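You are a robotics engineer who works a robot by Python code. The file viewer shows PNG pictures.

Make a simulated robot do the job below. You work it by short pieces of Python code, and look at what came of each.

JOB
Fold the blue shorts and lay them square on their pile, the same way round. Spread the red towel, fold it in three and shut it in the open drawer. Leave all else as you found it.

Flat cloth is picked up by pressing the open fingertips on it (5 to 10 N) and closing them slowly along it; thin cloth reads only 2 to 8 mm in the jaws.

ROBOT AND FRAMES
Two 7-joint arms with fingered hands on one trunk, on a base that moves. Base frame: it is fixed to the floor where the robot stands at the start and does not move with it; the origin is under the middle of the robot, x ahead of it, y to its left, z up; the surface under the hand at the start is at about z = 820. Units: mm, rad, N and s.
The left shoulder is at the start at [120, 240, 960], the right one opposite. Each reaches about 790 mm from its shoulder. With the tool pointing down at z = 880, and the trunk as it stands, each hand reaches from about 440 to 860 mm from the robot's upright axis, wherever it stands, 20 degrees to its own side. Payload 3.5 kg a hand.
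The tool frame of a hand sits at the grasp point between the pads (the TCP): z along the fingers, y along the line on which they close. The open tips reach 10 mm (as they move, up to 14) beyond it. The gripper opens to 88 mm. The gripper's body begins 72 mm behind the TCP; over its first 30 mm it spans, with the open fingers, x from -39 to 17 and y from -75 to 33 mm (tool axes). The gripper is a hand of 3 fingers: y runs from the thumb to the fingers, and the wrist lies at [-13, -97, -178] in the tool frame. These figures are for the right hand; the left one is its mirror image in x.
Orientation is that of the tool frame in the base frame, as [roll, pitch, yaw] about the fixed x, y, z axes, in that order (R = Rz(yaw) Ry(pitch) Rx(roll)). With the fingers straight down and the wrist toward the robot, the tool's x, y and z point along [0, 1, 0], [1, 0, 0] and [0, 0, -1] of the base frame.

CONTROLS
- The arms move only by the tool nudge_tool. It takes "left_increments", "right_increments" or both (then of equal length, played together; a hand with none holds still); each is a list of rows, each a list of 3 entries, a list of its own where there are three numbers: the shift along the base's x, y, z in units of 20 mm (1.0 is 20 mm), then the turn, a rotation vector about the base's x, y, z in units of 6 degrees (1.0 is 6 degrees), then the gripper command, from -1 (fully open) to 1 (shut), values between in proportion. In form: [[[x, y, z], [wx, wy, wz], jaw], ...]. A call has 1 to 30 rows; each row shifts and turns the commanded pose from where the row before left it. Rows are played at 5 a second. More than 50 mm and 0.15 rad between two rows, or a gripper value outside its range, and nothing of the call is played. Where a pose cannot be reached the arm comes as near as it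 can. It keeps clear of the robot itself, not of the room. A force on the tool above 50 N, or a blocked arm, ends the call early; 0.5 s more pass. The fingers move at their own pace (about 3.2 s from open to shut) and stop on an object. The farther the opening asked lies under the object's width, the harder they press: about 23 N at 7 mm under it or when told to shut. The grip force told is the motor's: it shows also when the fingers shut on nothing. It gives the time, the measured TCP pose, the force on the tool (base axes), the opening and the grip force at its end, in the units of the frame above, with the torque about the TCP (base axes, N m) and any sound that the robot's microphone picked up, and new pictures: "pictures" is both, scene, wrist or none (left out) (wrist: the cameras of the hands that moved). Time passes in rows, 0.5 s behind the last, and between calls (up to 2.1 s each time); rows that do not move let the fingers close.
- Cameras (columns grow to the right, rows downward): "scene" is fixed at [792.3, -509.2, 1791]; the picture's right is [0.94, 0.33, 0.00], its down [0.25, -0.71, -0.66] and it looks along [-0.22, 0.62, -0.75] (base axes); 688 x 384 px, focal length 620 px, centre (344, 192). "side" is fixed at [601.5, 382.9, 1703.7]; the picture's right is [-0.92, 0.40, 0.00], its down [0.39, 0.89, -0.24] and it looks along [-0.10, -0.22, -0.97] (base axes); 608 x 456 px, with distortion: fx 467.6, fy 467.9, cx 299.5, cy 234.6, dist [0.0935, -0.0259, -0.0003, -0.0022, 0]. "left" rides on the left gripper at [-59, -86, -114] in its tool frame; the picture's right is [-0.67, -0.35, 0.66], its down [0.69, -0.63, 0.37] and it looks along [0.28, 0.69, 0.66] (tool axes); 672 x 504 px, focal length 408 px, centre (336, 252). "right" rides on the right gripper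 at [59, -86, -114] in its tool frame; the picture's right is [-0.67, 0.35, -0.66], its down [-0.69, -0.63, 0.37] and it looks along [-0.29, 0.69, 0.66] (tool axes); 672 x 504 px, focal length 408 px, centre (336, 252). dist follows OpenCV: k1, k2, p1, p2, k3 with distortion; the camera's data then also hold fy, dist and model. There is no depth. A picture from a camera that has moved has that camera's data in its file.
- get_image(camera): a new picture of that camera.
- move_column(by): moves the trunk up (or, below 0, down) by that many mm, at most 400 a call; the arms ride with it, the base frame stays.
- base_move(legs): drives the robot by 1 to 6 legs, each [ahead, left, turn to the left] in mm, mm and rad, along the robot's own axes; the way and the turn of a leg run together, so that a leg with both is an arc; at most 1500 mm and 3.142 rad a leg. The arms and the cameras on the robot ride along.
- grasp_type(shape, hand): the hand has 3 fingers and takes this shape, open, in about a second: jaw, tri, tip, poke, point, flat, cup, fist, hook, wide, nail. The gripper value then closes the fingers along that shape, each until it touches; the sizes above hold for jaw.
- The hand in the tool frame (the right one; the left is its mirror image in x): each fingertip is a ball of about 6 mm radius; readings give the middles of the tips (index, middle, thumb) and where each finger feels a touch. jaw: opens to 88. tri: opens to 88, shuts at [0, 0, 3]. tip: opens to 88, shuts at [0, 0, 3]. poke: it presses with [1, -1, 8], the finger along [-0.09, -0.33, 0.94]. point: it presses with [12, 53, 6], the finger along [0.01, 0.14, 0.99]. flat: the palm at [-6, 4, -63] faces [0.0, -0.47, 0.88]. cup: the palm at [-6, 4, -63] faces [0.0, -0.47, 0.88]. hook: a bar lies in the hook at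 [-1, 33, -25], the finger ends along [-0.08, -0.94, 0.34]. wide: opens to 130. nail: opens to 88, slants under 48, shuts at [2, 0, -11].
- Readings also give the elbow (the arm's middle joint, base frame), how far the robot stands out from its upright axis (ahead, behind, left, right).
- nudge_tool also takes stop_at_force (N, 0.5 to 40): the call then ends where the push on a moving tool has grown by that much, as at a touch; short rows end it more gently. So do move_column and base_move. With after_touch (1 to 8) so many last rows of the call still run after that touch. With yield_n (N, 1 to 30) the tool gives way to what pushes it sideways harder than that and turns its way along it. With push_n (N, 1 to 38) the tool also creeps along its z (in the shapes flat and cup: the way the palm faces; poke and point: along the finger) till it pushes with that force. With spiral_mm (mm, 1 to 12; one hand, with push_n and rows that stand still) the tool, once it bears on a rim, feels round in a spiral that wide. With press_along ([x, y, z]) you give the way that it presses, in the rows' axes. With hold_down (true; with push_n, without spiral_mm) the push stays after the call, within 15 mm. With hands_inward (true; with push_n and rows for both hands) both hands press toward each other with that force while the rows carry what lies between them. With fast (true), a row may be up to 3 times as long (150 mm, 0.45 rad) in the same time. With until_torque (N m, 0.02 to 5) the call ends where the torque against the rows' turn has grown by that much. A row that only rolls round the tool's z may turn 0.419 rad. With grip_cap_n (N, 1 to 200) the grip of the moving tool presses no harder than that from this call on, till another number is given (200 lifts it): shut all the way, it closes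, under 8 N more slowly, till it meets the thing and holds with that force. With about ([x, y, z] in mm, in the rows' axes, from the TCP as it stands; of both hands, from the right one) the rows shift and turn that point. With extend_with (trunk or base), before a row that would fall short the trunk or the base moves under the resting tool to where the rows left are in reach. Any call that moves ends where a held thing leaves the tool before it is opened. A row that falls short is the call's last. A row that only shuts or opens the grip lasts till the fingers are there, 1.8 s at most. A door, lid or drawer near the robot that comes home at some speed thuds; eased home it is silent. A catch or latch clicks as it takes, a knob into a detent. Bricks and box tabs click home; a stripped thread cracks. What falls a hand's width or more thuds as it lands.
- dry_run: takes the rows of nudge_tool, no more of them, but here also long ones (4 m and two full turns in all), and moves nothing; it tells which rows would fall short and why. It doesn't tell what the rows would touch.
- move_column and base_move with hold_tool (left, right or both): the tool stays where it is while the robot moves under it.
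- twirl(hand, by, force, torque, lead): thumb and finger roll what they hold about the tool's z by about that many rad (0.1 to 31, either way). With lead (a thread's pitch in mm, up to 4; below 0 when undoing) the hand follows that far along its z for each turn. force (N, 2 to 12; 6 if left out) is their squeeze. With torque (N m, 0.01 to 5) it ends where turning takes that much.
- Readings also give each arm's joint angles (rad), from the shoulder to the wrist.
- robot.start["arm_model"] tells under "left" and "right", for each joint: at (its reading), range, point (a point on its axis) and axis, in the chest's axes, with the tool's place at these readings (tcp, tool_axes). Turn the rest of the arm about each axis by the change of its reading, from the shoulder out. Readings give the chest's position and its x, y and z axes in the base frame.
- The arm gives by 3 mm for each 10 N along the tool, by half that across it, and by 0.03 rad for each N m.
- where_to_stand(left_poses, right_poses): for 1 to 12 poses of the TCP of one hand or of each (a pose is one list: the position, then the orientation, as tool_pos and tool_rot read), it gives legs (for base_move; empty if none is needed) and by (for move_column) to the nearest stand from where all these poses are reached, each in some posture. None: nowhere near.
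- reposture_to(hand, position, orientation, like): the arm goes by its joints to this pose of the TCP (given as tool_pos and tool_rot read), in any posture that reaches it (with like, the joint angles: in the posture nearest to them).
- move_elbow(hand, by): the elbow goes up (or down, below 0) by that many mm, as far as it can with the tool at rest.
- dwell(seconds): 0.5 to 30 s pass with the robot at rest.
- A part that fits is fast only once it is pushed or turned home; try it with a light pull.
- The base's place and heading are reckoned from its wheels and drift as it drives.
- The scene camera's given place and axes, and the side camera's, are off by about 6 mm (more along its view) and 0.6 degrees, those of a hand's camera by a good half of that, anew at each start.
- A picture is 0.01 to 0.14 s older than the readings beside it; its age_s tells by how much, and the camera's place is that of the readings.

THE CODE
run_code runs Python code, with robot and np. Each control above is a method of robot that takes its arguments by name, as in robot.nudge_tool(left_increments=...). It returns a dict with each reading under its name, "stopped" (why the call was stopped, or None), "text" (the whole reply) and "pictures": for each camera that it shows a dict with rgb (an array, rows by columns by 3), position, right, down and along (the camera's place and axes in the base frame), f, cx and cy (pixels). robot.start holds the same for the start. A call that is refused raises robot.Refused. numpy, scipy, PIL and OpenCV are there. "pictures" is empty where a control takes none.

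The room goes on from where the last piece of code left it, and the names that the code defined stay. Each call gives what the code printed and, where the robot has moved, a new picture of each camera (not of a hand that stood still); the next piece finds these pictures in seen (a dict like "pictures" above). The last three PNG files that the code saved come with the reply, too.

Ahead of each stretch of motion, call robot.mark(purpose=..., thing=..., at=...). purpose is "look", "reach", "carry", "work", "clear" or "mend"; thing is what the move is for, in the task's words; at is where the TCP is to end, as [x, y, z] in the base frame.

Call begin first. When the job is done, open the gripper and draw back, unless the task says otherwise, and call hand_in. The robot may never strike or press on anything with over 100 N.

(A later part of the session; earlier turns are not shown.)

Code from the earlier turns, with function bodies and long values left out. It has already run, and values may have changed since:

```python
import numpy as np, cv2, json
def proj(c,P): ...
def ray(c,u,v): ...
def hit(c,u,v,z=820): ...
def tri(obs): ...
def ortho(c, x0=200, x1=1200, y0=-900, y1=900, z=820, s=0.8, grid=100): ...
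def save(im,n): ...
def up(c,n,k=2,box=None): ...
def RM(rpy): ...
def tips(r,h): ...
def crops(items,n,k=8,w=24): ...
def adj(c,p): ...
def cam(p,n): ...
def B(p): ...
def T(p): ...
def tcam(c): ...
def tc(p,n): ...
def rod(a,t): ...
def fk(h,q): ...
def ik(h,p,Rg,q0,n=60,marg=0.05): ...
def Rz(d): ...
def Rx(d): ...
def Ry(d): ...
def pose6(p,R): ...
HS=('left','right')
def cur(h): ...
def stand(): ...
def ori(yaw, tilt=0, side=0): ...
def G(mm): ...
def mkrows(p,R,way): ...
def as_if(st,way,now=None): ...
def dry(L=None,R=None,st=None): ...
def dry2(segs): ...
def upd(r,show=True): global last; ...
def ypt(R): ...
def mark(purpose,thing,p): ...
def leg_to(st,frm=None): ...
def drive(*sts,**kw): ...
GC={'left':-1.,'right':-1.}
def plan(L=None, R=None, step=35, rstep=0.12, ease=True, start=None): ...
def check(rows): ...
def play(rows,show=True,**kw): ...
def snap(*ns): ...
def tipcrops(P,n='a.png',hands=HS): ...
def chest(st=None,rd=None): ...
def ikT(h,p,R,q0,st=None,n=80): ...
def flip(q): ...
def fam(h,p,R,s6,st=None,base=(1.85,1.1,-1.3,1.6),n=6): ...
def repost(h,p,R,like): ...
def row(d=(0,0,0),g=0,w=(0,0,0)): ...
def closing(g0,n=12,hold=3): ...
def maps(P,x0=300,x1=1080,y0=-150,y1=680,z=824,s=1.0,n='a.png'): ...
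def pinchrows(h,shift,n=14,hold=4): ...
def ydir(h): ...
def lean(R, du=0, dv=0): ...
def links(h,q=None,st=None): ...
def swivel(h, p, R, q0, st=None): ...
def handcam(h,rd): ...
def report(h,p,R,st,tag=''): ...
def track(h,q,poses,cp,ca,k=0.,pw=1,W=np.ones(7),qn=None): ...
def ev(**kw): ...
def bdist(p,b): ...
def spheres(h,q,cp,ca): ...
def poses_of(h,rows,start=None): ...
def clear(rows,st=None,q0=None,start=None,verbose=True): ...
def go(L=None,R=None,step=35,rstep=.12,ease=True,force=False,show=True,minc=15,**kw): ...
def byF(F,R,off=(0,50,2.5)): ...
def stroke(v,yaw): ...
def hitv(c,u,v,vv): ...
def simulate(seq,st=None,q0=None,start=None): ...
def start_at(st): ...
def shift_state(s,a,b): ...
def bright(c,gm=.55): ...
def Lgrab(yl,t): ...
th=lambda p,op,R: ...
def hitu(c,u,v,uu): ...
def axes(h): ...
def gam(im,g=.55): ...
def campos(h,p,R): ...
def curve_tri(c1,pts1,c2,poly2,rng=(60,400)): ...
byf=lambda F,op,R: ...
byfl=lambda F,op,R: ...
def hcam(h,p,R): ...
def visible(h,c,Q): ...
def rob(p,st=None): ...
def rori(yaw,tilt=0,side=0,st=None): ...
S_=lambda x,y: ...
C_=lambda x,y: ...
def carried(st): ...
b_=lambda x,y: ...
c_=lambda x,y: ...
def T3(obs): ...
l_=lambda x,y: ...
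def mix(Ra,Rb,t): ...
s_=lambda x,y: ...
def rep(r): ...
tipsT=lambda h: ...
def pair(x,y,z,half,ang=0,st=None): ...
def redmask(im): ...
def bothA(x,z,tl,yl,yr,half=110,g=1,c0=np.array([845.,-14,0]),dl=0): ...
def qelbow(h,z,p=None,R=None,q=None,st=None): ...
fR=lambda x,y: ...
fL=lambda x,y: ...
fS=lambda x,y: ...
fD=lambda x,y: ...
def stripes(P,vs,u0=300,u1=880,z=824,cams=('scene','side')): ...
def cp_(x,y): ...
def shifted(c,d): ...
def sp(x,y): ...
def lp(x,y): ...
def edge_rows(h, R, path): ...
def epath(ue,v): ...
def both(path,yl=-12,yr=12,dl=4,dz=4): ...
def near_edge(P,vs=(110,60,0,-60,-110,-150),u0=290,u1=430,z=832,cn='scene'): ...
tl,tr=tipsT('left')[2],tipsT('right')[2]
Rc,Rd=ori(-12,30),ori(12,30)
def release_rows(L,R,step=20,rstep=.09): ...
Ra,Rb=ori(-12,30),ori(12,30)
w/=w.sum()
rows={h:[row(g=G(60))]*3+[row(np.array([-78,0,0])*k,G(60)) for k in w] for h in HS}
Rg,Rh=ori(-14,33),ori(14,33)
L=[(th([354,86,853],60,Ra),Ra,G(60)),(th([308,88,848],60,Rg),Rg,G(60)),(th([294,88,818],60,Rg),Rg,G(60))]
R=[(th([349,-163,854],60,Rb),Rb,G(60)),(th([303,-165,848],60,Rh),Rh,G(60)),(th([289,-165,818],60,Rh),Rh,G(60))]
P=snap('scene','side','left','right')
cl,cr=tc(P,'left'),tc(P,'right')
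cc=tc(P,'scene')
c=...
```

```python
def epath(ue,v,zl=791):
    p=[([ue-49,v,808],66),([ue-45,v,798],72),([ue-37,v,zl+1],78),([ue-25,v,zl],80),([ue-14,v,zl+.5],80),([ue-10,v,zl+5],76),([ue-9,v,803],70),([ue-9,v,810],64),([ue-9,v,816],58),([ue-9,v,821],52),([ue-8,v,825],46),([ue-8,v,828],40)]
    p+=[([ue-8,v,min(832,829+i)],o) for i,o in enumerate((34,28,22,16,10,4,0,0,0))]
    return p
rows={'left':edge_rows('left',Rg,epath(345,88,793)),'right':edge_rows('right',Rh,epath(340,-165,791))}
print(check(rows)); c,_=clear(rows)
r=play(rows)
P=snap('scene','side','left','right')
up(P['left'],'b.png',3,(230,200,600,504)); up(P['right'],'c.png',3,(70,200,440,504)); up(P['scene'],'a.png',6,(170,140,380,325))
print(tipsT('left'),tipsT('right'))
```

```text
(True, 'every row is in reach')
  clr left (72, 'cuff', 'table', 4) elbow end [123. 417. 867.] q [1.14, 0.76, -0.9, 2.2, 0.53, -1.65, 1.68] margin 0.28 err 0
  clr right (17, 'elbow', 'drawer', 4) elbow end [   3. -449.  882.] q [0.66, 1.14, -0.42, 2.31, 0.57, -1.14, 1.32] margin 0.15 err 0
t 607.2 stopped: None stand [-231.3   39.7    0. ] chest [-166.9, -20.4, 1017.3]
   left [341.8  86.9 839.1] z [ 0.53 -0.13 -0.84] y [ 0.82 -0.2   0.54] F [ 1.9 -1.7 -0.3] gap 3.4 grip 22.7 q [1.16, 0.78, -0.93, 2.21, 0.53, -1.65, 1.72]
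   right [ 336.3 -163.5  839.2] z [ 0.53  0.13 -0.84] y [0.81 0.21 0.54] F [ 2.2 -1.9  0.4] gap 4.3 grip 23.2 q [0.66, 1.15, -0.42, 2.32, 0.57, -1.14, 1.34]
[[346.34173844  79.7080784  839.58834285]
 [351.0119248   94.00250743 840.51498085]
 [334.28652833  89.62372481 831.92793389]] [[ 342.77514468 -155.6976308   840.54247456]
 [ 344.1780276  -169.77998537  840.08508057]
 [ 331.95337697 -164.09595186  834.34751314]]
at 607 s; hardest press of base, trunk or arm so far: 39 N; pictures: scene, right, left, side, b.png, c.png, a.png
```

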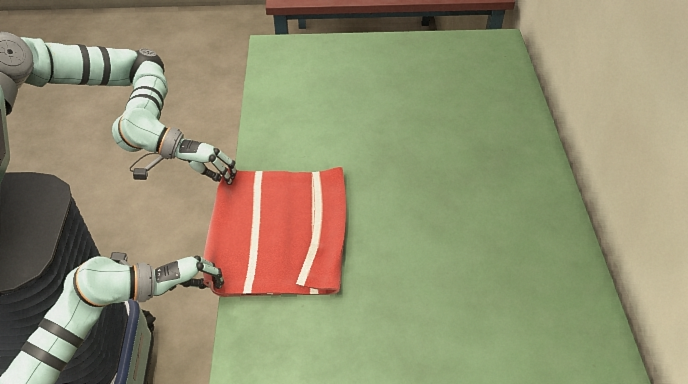

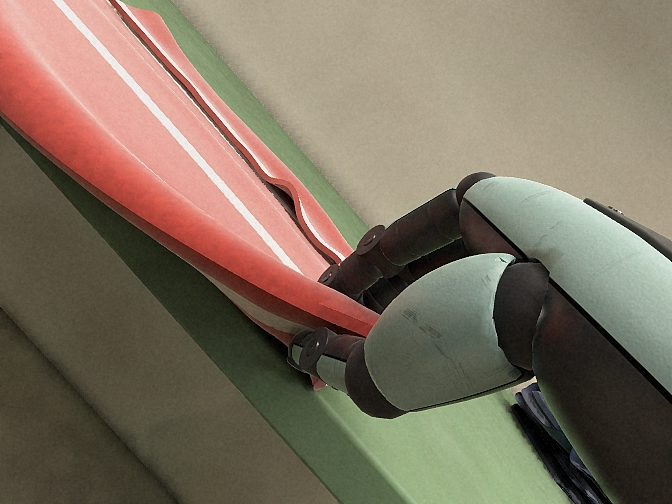

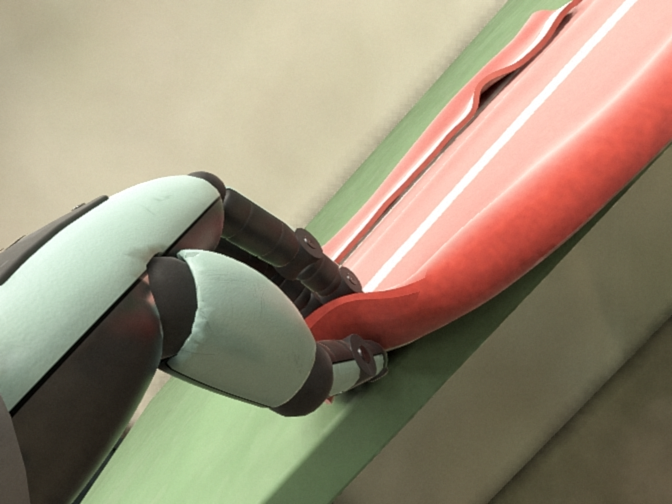

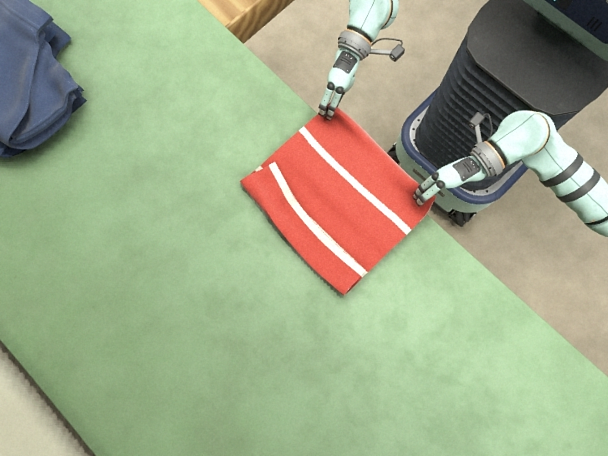

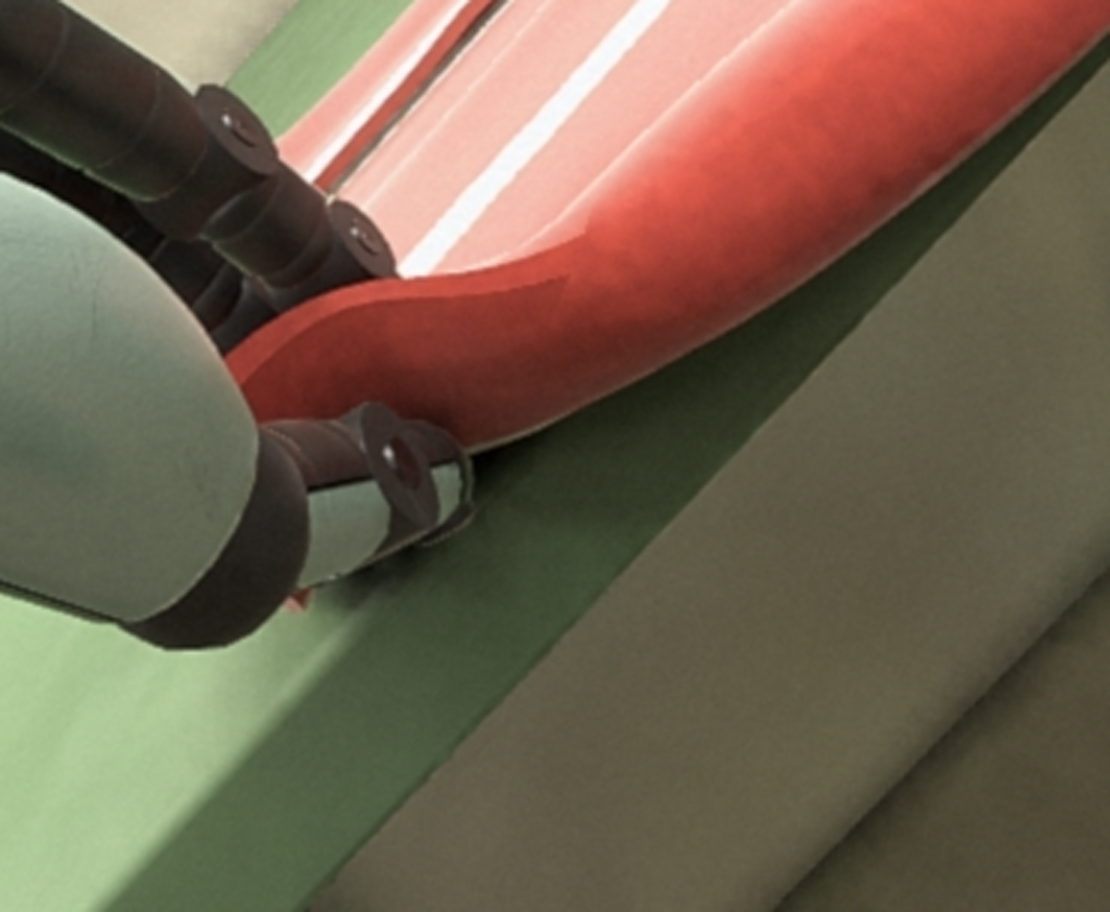

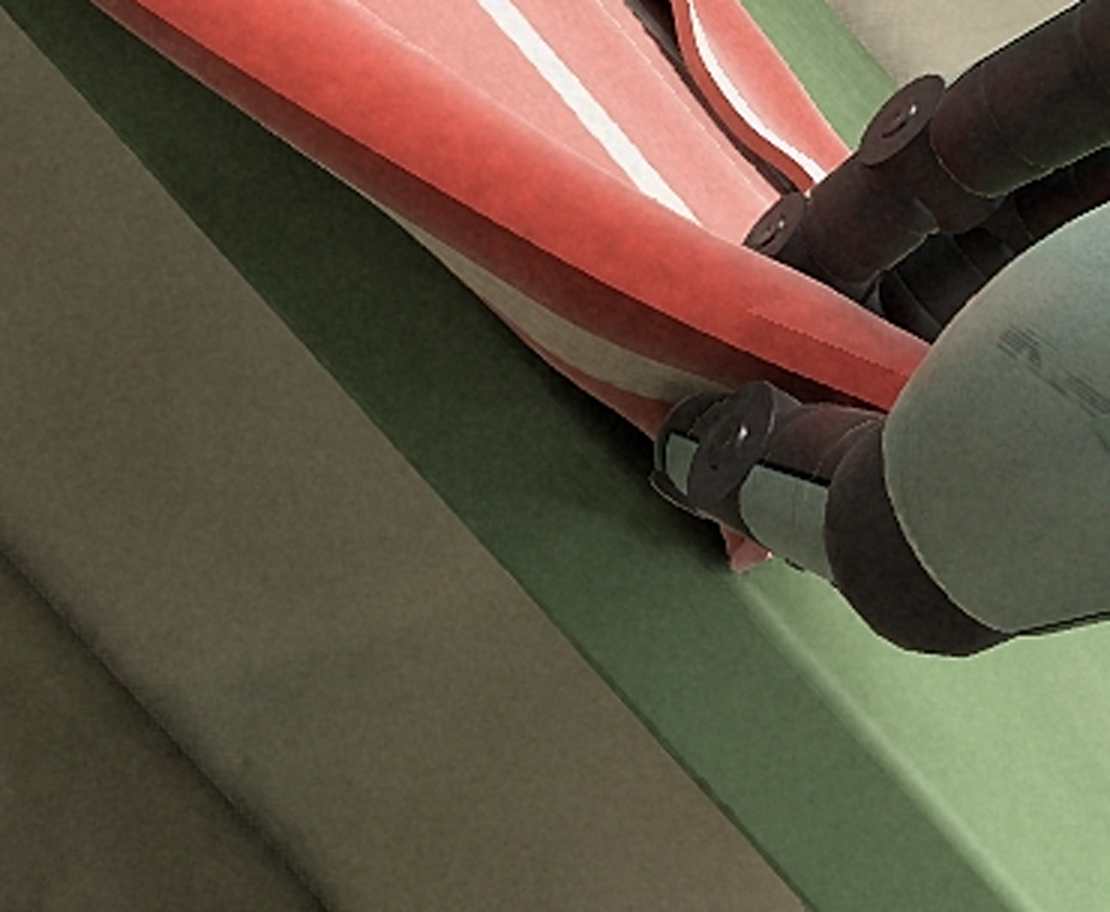

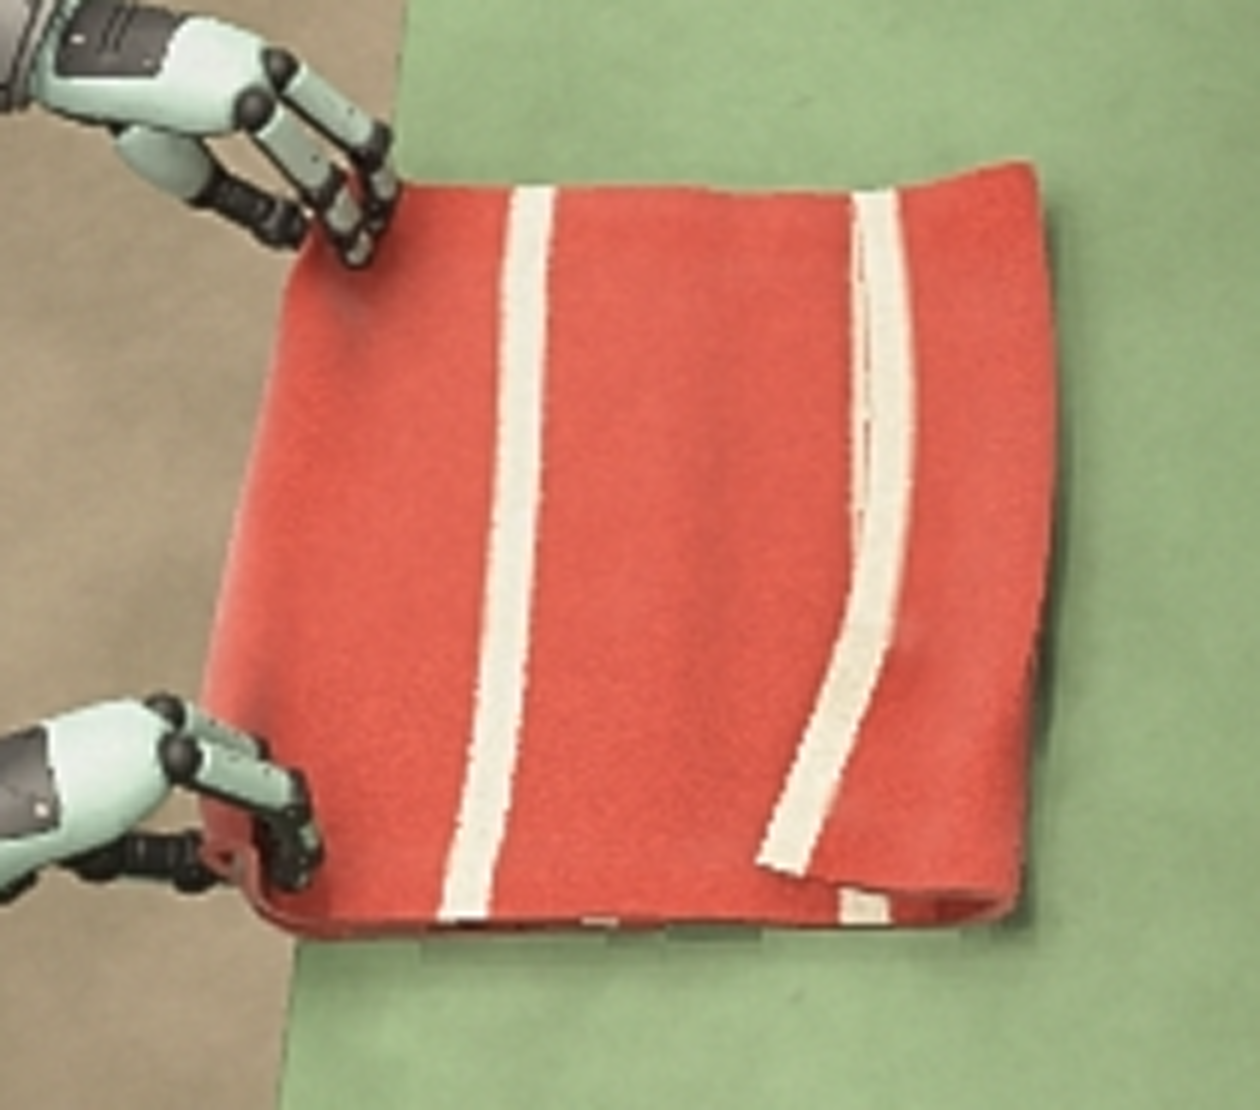

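```python
vL,vR=87,-163.5
def both(path,yl=-13,yr=13,dl=5,dz=0):
    L=[];R=[]
    for (u,z,t) in path:
        L.append(([u+dl,vL,z],ori(yl,t),1)); R.append(([u,vR,z+dz],ori(yr,t),1))
    return L,R
lift=[(352,925,33),(358,1090,33),(334,1182,33)]
drape=[(312,1165,33),(312,1110,33),(410,1050,33),(510,960,33),(575,895,33)]
fold=[(545,950,30),(490,972,26),(420,925,24),(352,848,24)]
q,s=simulate([('lift',*both(lift)),('drape',*both(drape)),('pull',*both([(610,885,33)])),('fold',*both(fold))])
mark('work','red towel',[336,-38,1182])
r=go(*both(lift),step=22,rstep=.08)
P=snap('scene','side')
up(P['scene'],'a.png',4,(110,20,350,340))
```

```text
lift
  clr left (109, 'cuff', 'table', 0) elbow end [ 181.  358. 1092.] q [1.94, 0.78, -0.55, 1.87, 1.54, -2.17, 1.69] margin 0.31 err 0
  clr right (42, 'elbow', 'drawer', 0) elbow end [  90. -417. 1086.] q [1.73, 1.32, -0.42, 1.98, 1.7, -1.76, 1.32] margin 0.20 err 0
drape
  clr left (96, 'fore1', 'table', 14) elbow end [189. 318. 944.] q [1.54, 0.53, -0.81, 1.11, 0.61, -0.9, 1.05] margin 0.38 err 0
  clr right (94, 'fore2', 'table', 14) elbow end [ 150. -334.  927.] q [1.33, 0.81, -0.6, 1.25, 0.87, -0.8, 0.68] margin 0.28 err 0
pull
  clr left (88, 'cam', 'table', 3) elbow end [196. 282. 962.] q [1.63, 0.44, -0.85, 0.8, 0.63, -0.69, 0.91] margin 0.76 err 0
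  clr right (88, 'cam', 'table', 3) elbow end [ 169. -304.  940.] q [1.43, 0.73, -0.65, 0.99, 0.94, -0.66, 0.5] margin 0.95 err 0
fold
  clr left (100, 'cam', 'table', 0) elbow end [140. 402. 883.] q [1.22, 0.73, -0.82, 2.1, 0.8, -1.74, 1.63] margin 0.41 err 0
  clr right (60, 'elbow', 'drawer', 11) elbow end [  39. -445.  916.] q [0.87, 1.19, -0.5, 2.23, 0.88, -1.28, 1.32] margin 0.29 err 0
t 611.2 stopped: None stand [-231.3   39.7    0. ] chest [-166.9, -20.4, 1017.5]
   left [ 339.6   86.6 1181.5] z [ 0.53 -0.12 -0.84] y [ 0.82 -0.19  0.55] F [ 1.1 -1.2 -3.4] gap 3.4 grip 22.6 q [1.95, 0.8, -0.57, 1.88, 1.55, -2.15, 1.7]
   right [ 334.5 -164.1 1181.3] z [ 0.53  0.13 -0.84] y [0.82 0.18 0.55] F [ 2.4 -0.4 -0.7] gap 4.2 grip 23.1 q [1.73, 1.34, -0.43, 1.99, 1.7, -1.73, 1.32]
at 612 s; hardest press of base, trunk or arm so far: 39 N; pictures: scene, right, left, side, a.png
```

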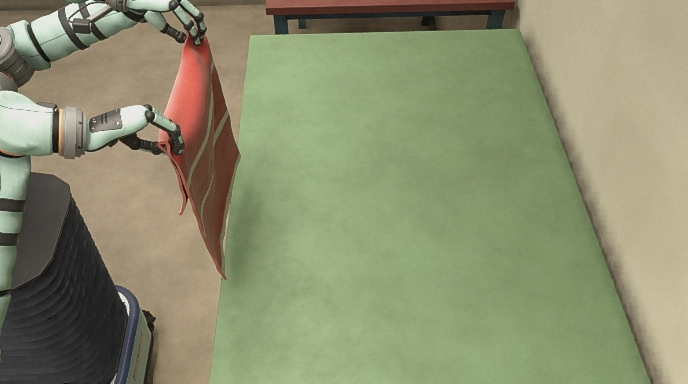

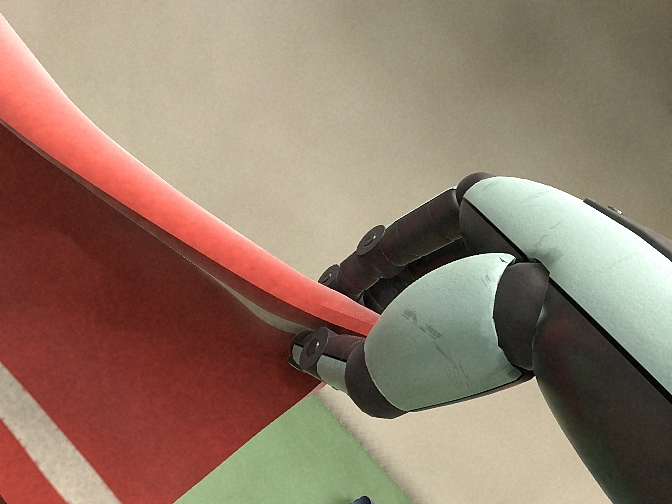

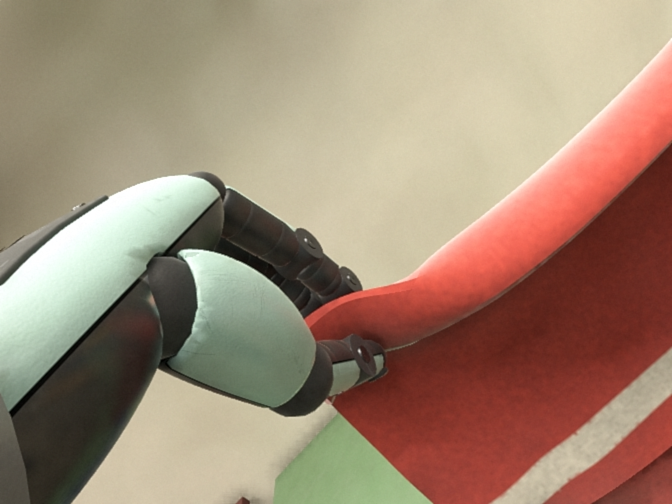

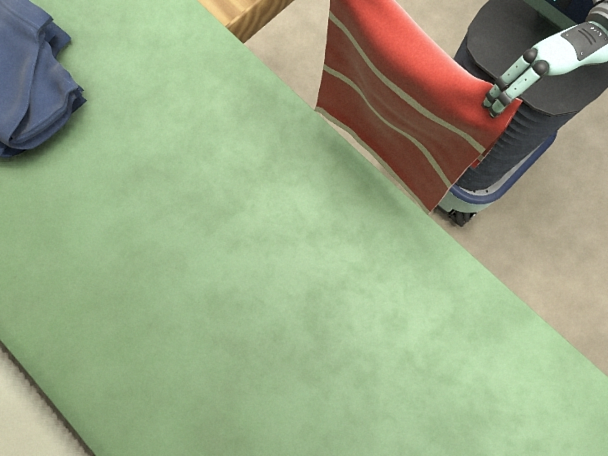

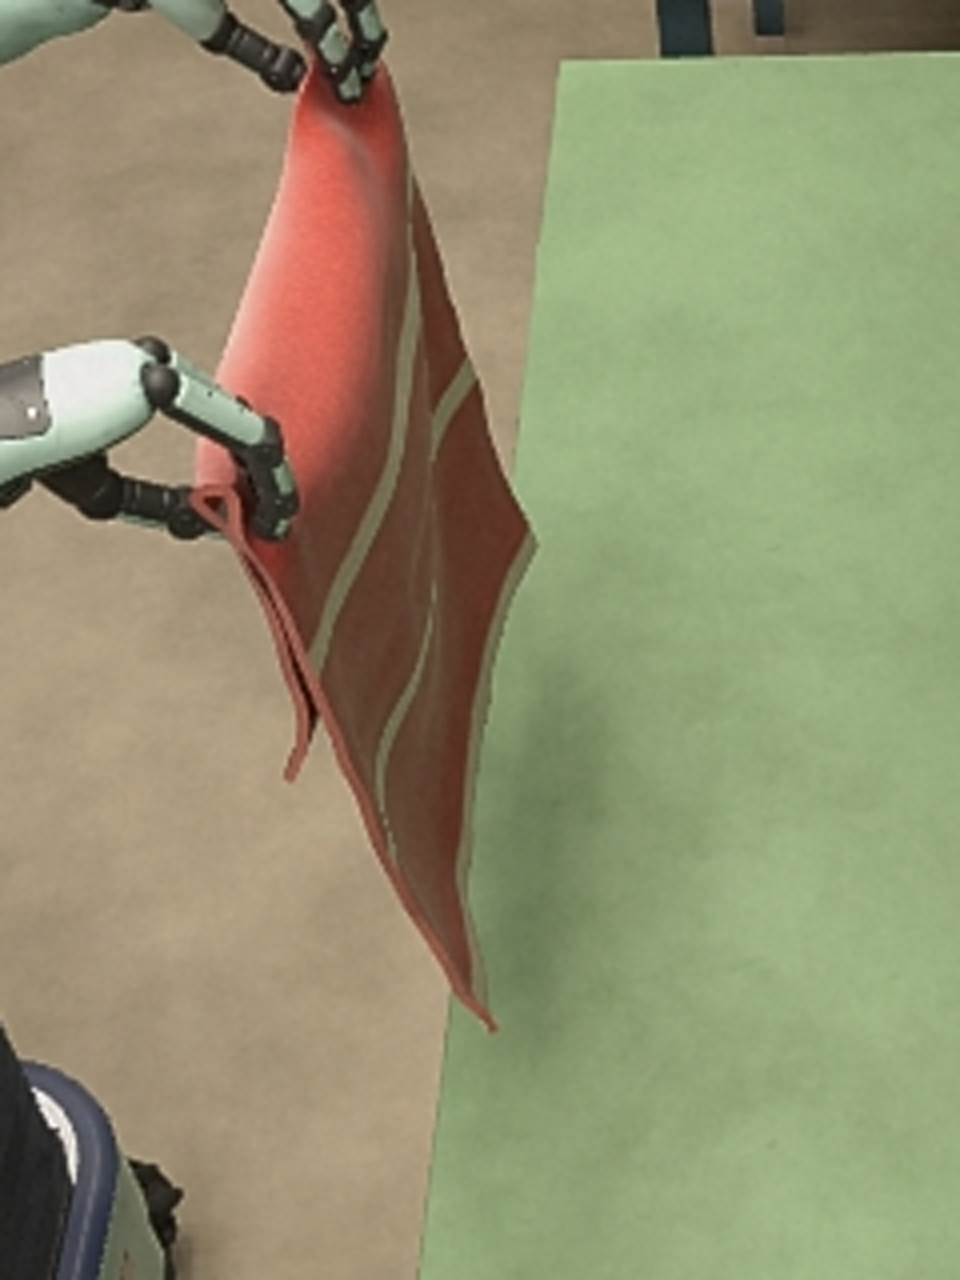

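```python
P=snap('scene','side')
up(P['scene'],'a.png',6,(160,130,280,310))
up(P['side'],'b.png',6,(290,80,470,240))
```

```text
at 613 s; hardest press of base, trunk or arm so far: 39 N; pictures: a.png, b.png
```

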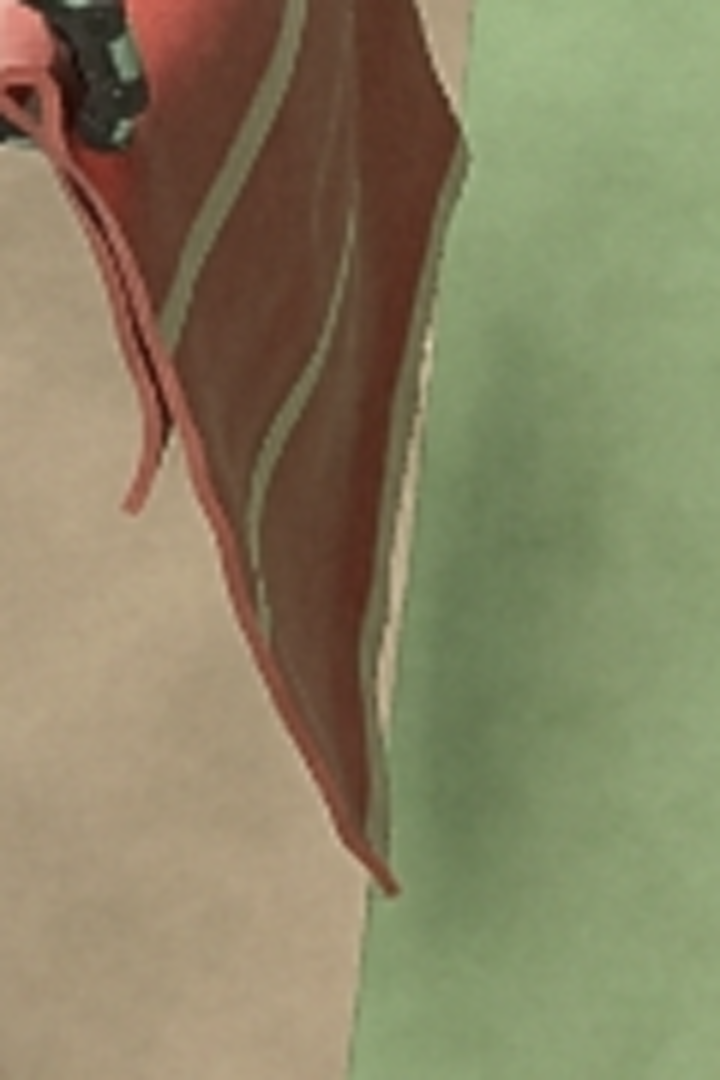

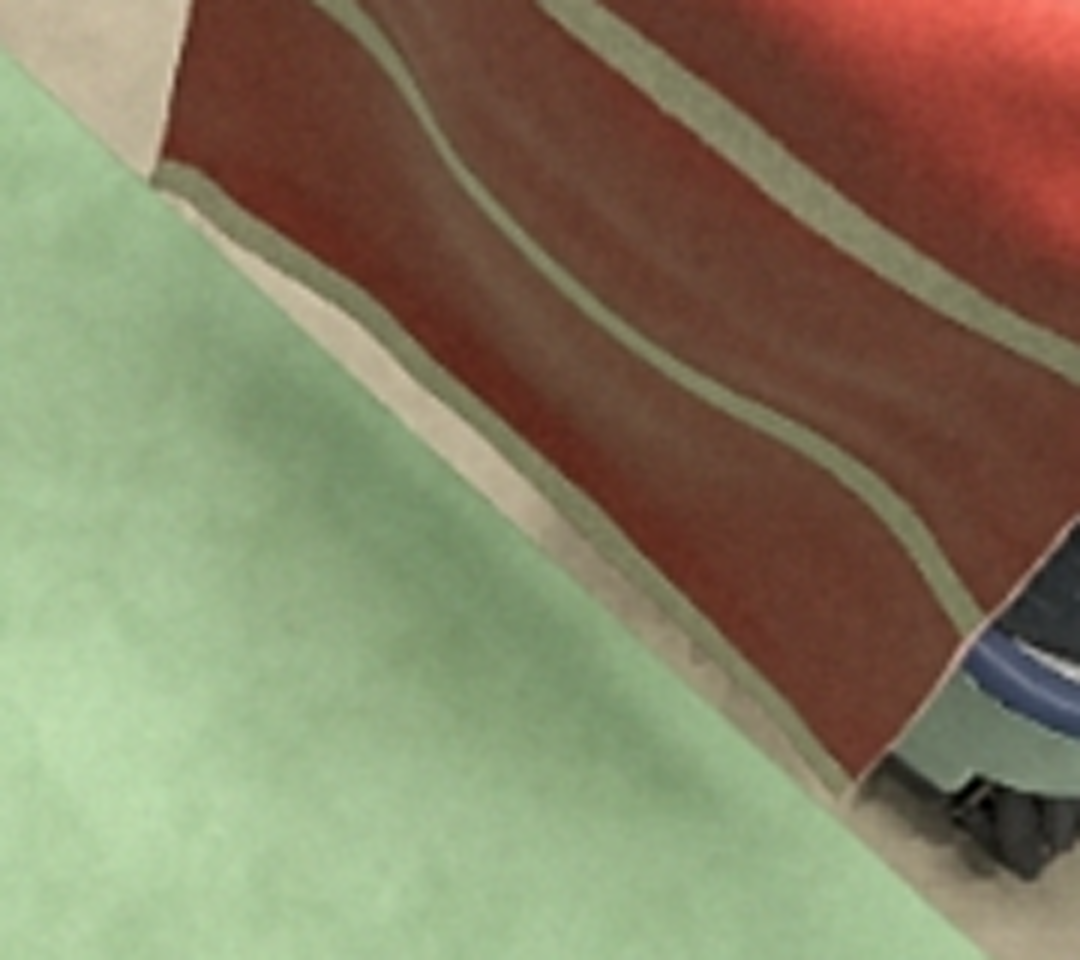

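```python
cs,cc=tc(P,'side'),tc(P,'scene')
print('right',T3([(cs,314.9,110.4),(cc,225.4,278.3)]),'left',T3([(cs,430.1,214.3),(cc,237.6,155.8)]))
drape=[(304,1172,31),(300,1135,29),(330,1092,30),(410,1040,32),(505,955,33),(562,892,33)]
q,s=simulate([('drape',*both(drape))])
mark('work','red towel',[565,-38,892])
r=go(*both(drape),step=18,rstep=.08)
P=snap('scene','side')
up(P['scene'],'a.png',5,(170,110,420,330))
maps(P,260,700,-230,230,824,1.6,'b.png')
```

```text
right (array([ 362., -163.,  871.]), array([0.2, 0.2])) left (array([360., 134., 874.]), array([0.1, 0.1]))
drape
  clr left (94, 'fore1', 'table', 14) elbow end [186. 328. 938.] q [1.5, 0.55, -0.81, 1.2, 0.59, -0.95, 1.1] margin 0.44 err 0
  clr right (94, 'fore2', 'table', 14) elbow end [ 143. -346.  925.] q [1.3, 0.85, -0.61, 1.33, 0.85, -0.82, 0.75] margin 0.33 err 0
t 619.1 stopped: None stand [-231.3   39.7    0. ] chest [-166.2, -20.1, 1017.1]
   left [566.5  87.3 891.5] z [ 0.53 -0.12 -0.84] y [ 0.82 -0.19  0.54] F [ 0.8 -0.9 -0.7] gap 1.1 grip 22.9 q [1.5, 0.56, -0.8, 1.22, 0.59, -0.98, 1.11]
   right [ 562.1 -163.1  891.9] z [ 0.53  0.12 -0.84] y [0.82 0.19 0.54] F [ 1.8 -0.3  0.2] gap 4.2 grip 23.4 q [1.3, 0.85, -0.6, 1.35, 0.84, -0.84, 0.75]
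at 620 s; hardest press of base, trunk or arm so far: 39 N; pictures: scene, right, left, side, a.png, b.png
```

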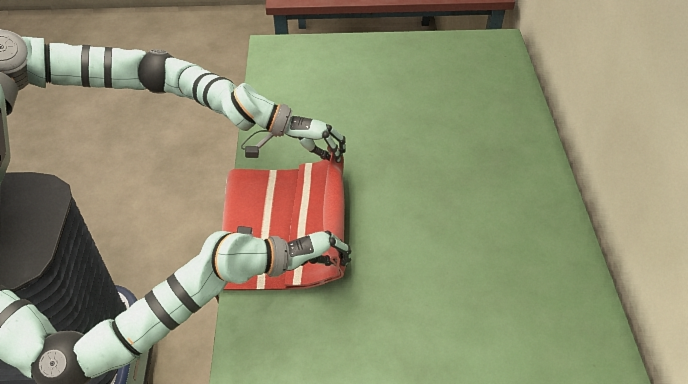

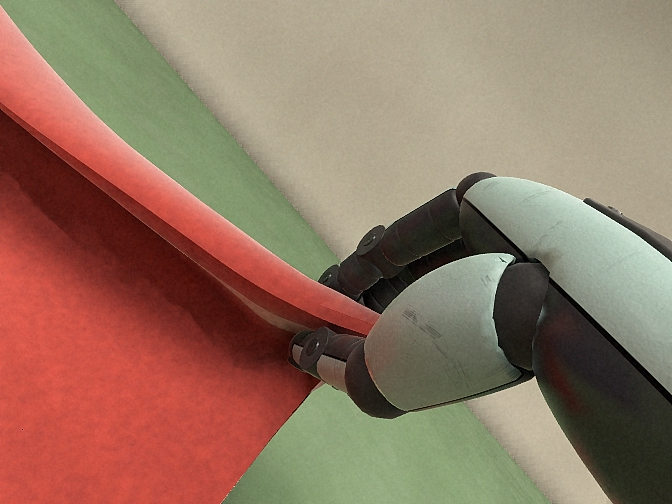

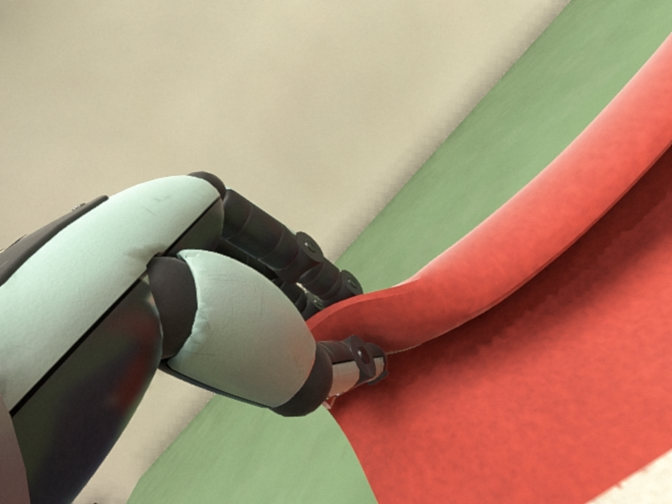

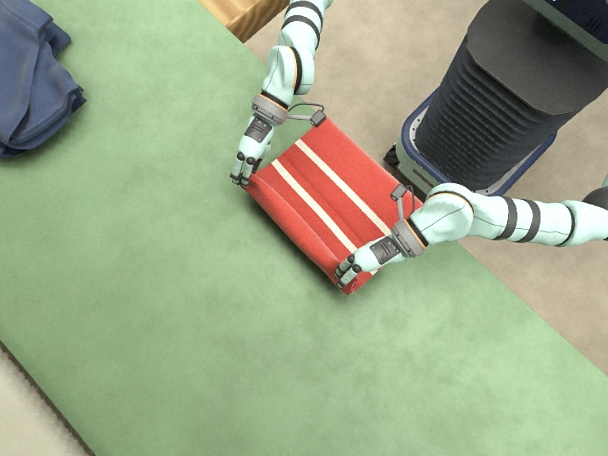

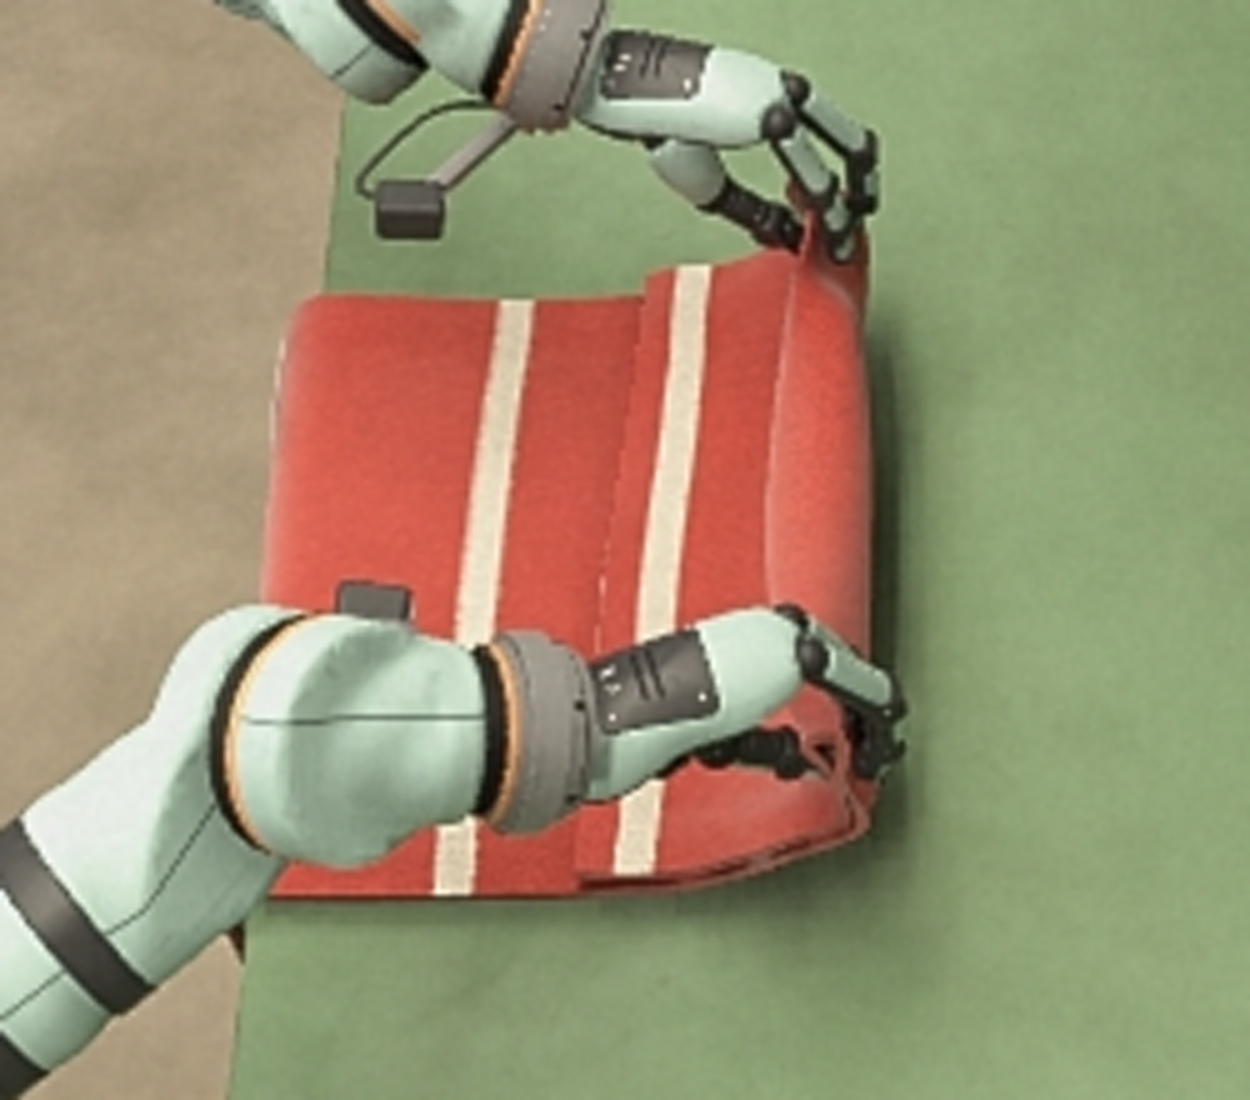

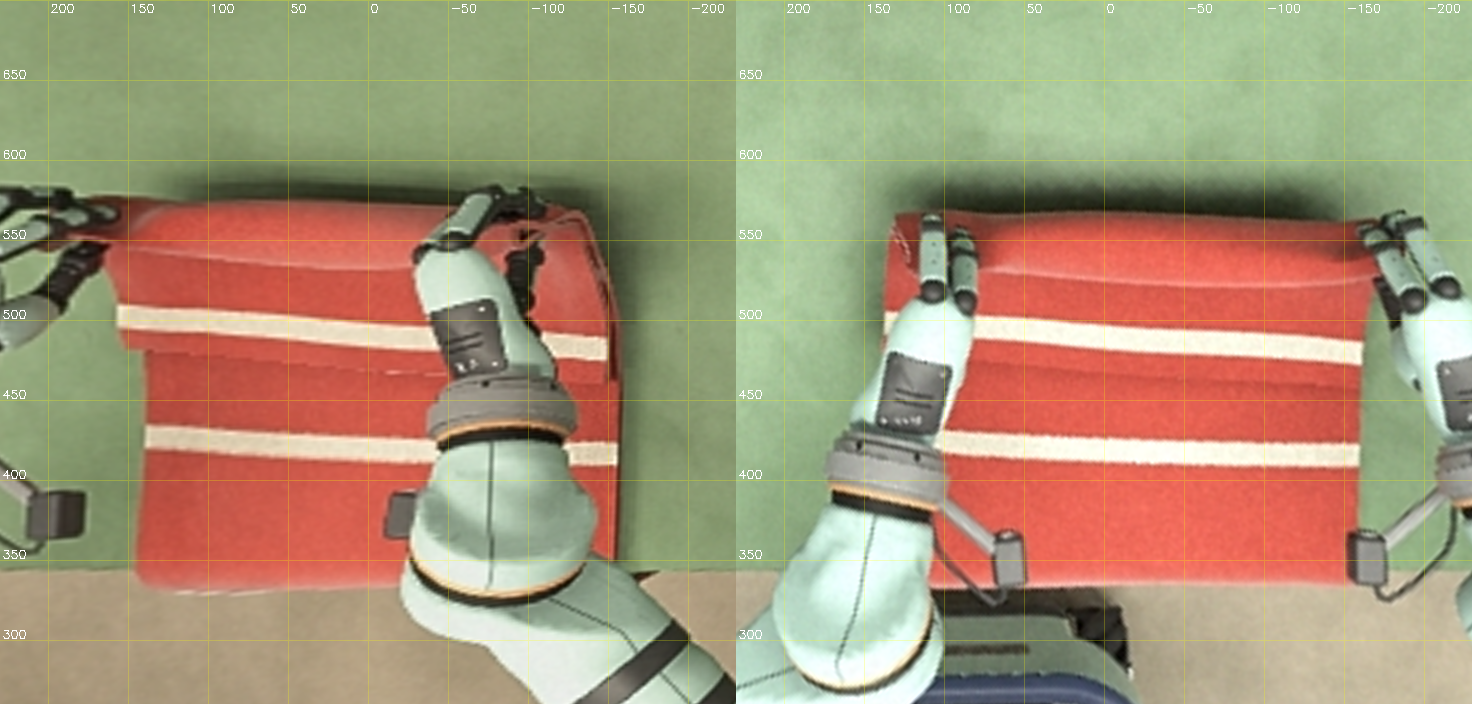

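```python
r=go([([578,88,891],ori(-13,33),1)],[([584,-162.5,891],ori(13,33),1)],step=8)
P=snap('scene','side')
stripes(P,[120,60,0,-60,-140],300,560,824)
up(P['scene'],'a.png',5,(170,110,420,330))
maps(P,260,700,-230,230,824,1.6,'b.png')
```

```text
t 621.5 stopped: None stand [-231.3   39.7    0. ] chest [-166.2, -20.0, 1017.0]
   left [578.1  87.6 891.6] z [ 0.53 -0.12 -0.84] y [ 0.81 -0.18  0.55] F [-0.2 -1.6 -2. ] gap 1.1 grip 23.0 q [1.53, 0.55, -0.83, 1.14, 0.59, -0.91, 1.1]
   right [ 583.3 -162.6  891.6] z [ 0.54  0.12 -0.84] y [0.81 0.19 0.55] F [ 0.   0.  -1.5] gap 4.2 grip 22.9 q [1.35, 0.81, -0.62, 1.22, 0.87, -0.76, 0.67]
scene 120 stripes [516.5, 442.5, 326.0] cloth 560.0 320.5
scene 60 stripes [513.0, 438.5, 326.5] cloth 560.0 322.5
scene 0 stripes [508.0, 436.5, 329.5] cloth 560.0 326.5
scene -60 stripes [364.8] cloth 496.0 327.5
scene -140 stripes [501.0, 435.0] cloth 549.5 416.0
side 120 stripes [] cloth 560.0 311.5
side 60 stripes [511.5, 437.8, 329.8] cloth 560.0 326.5
side 0 stripes [506.2, 436.0, 334.2] cloth 560.0 331.5
side -60 stripes [504.2, 434.8, 335.2] cloth 560.0 333.0
side -140 stripes [500.0, 434.8, 332.8] cloth 560.0 326.0
at 622 s; hardest press of base, trunk or arm so far: 39 N; pictures: scene, right, left, side, a.png, b.png
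```

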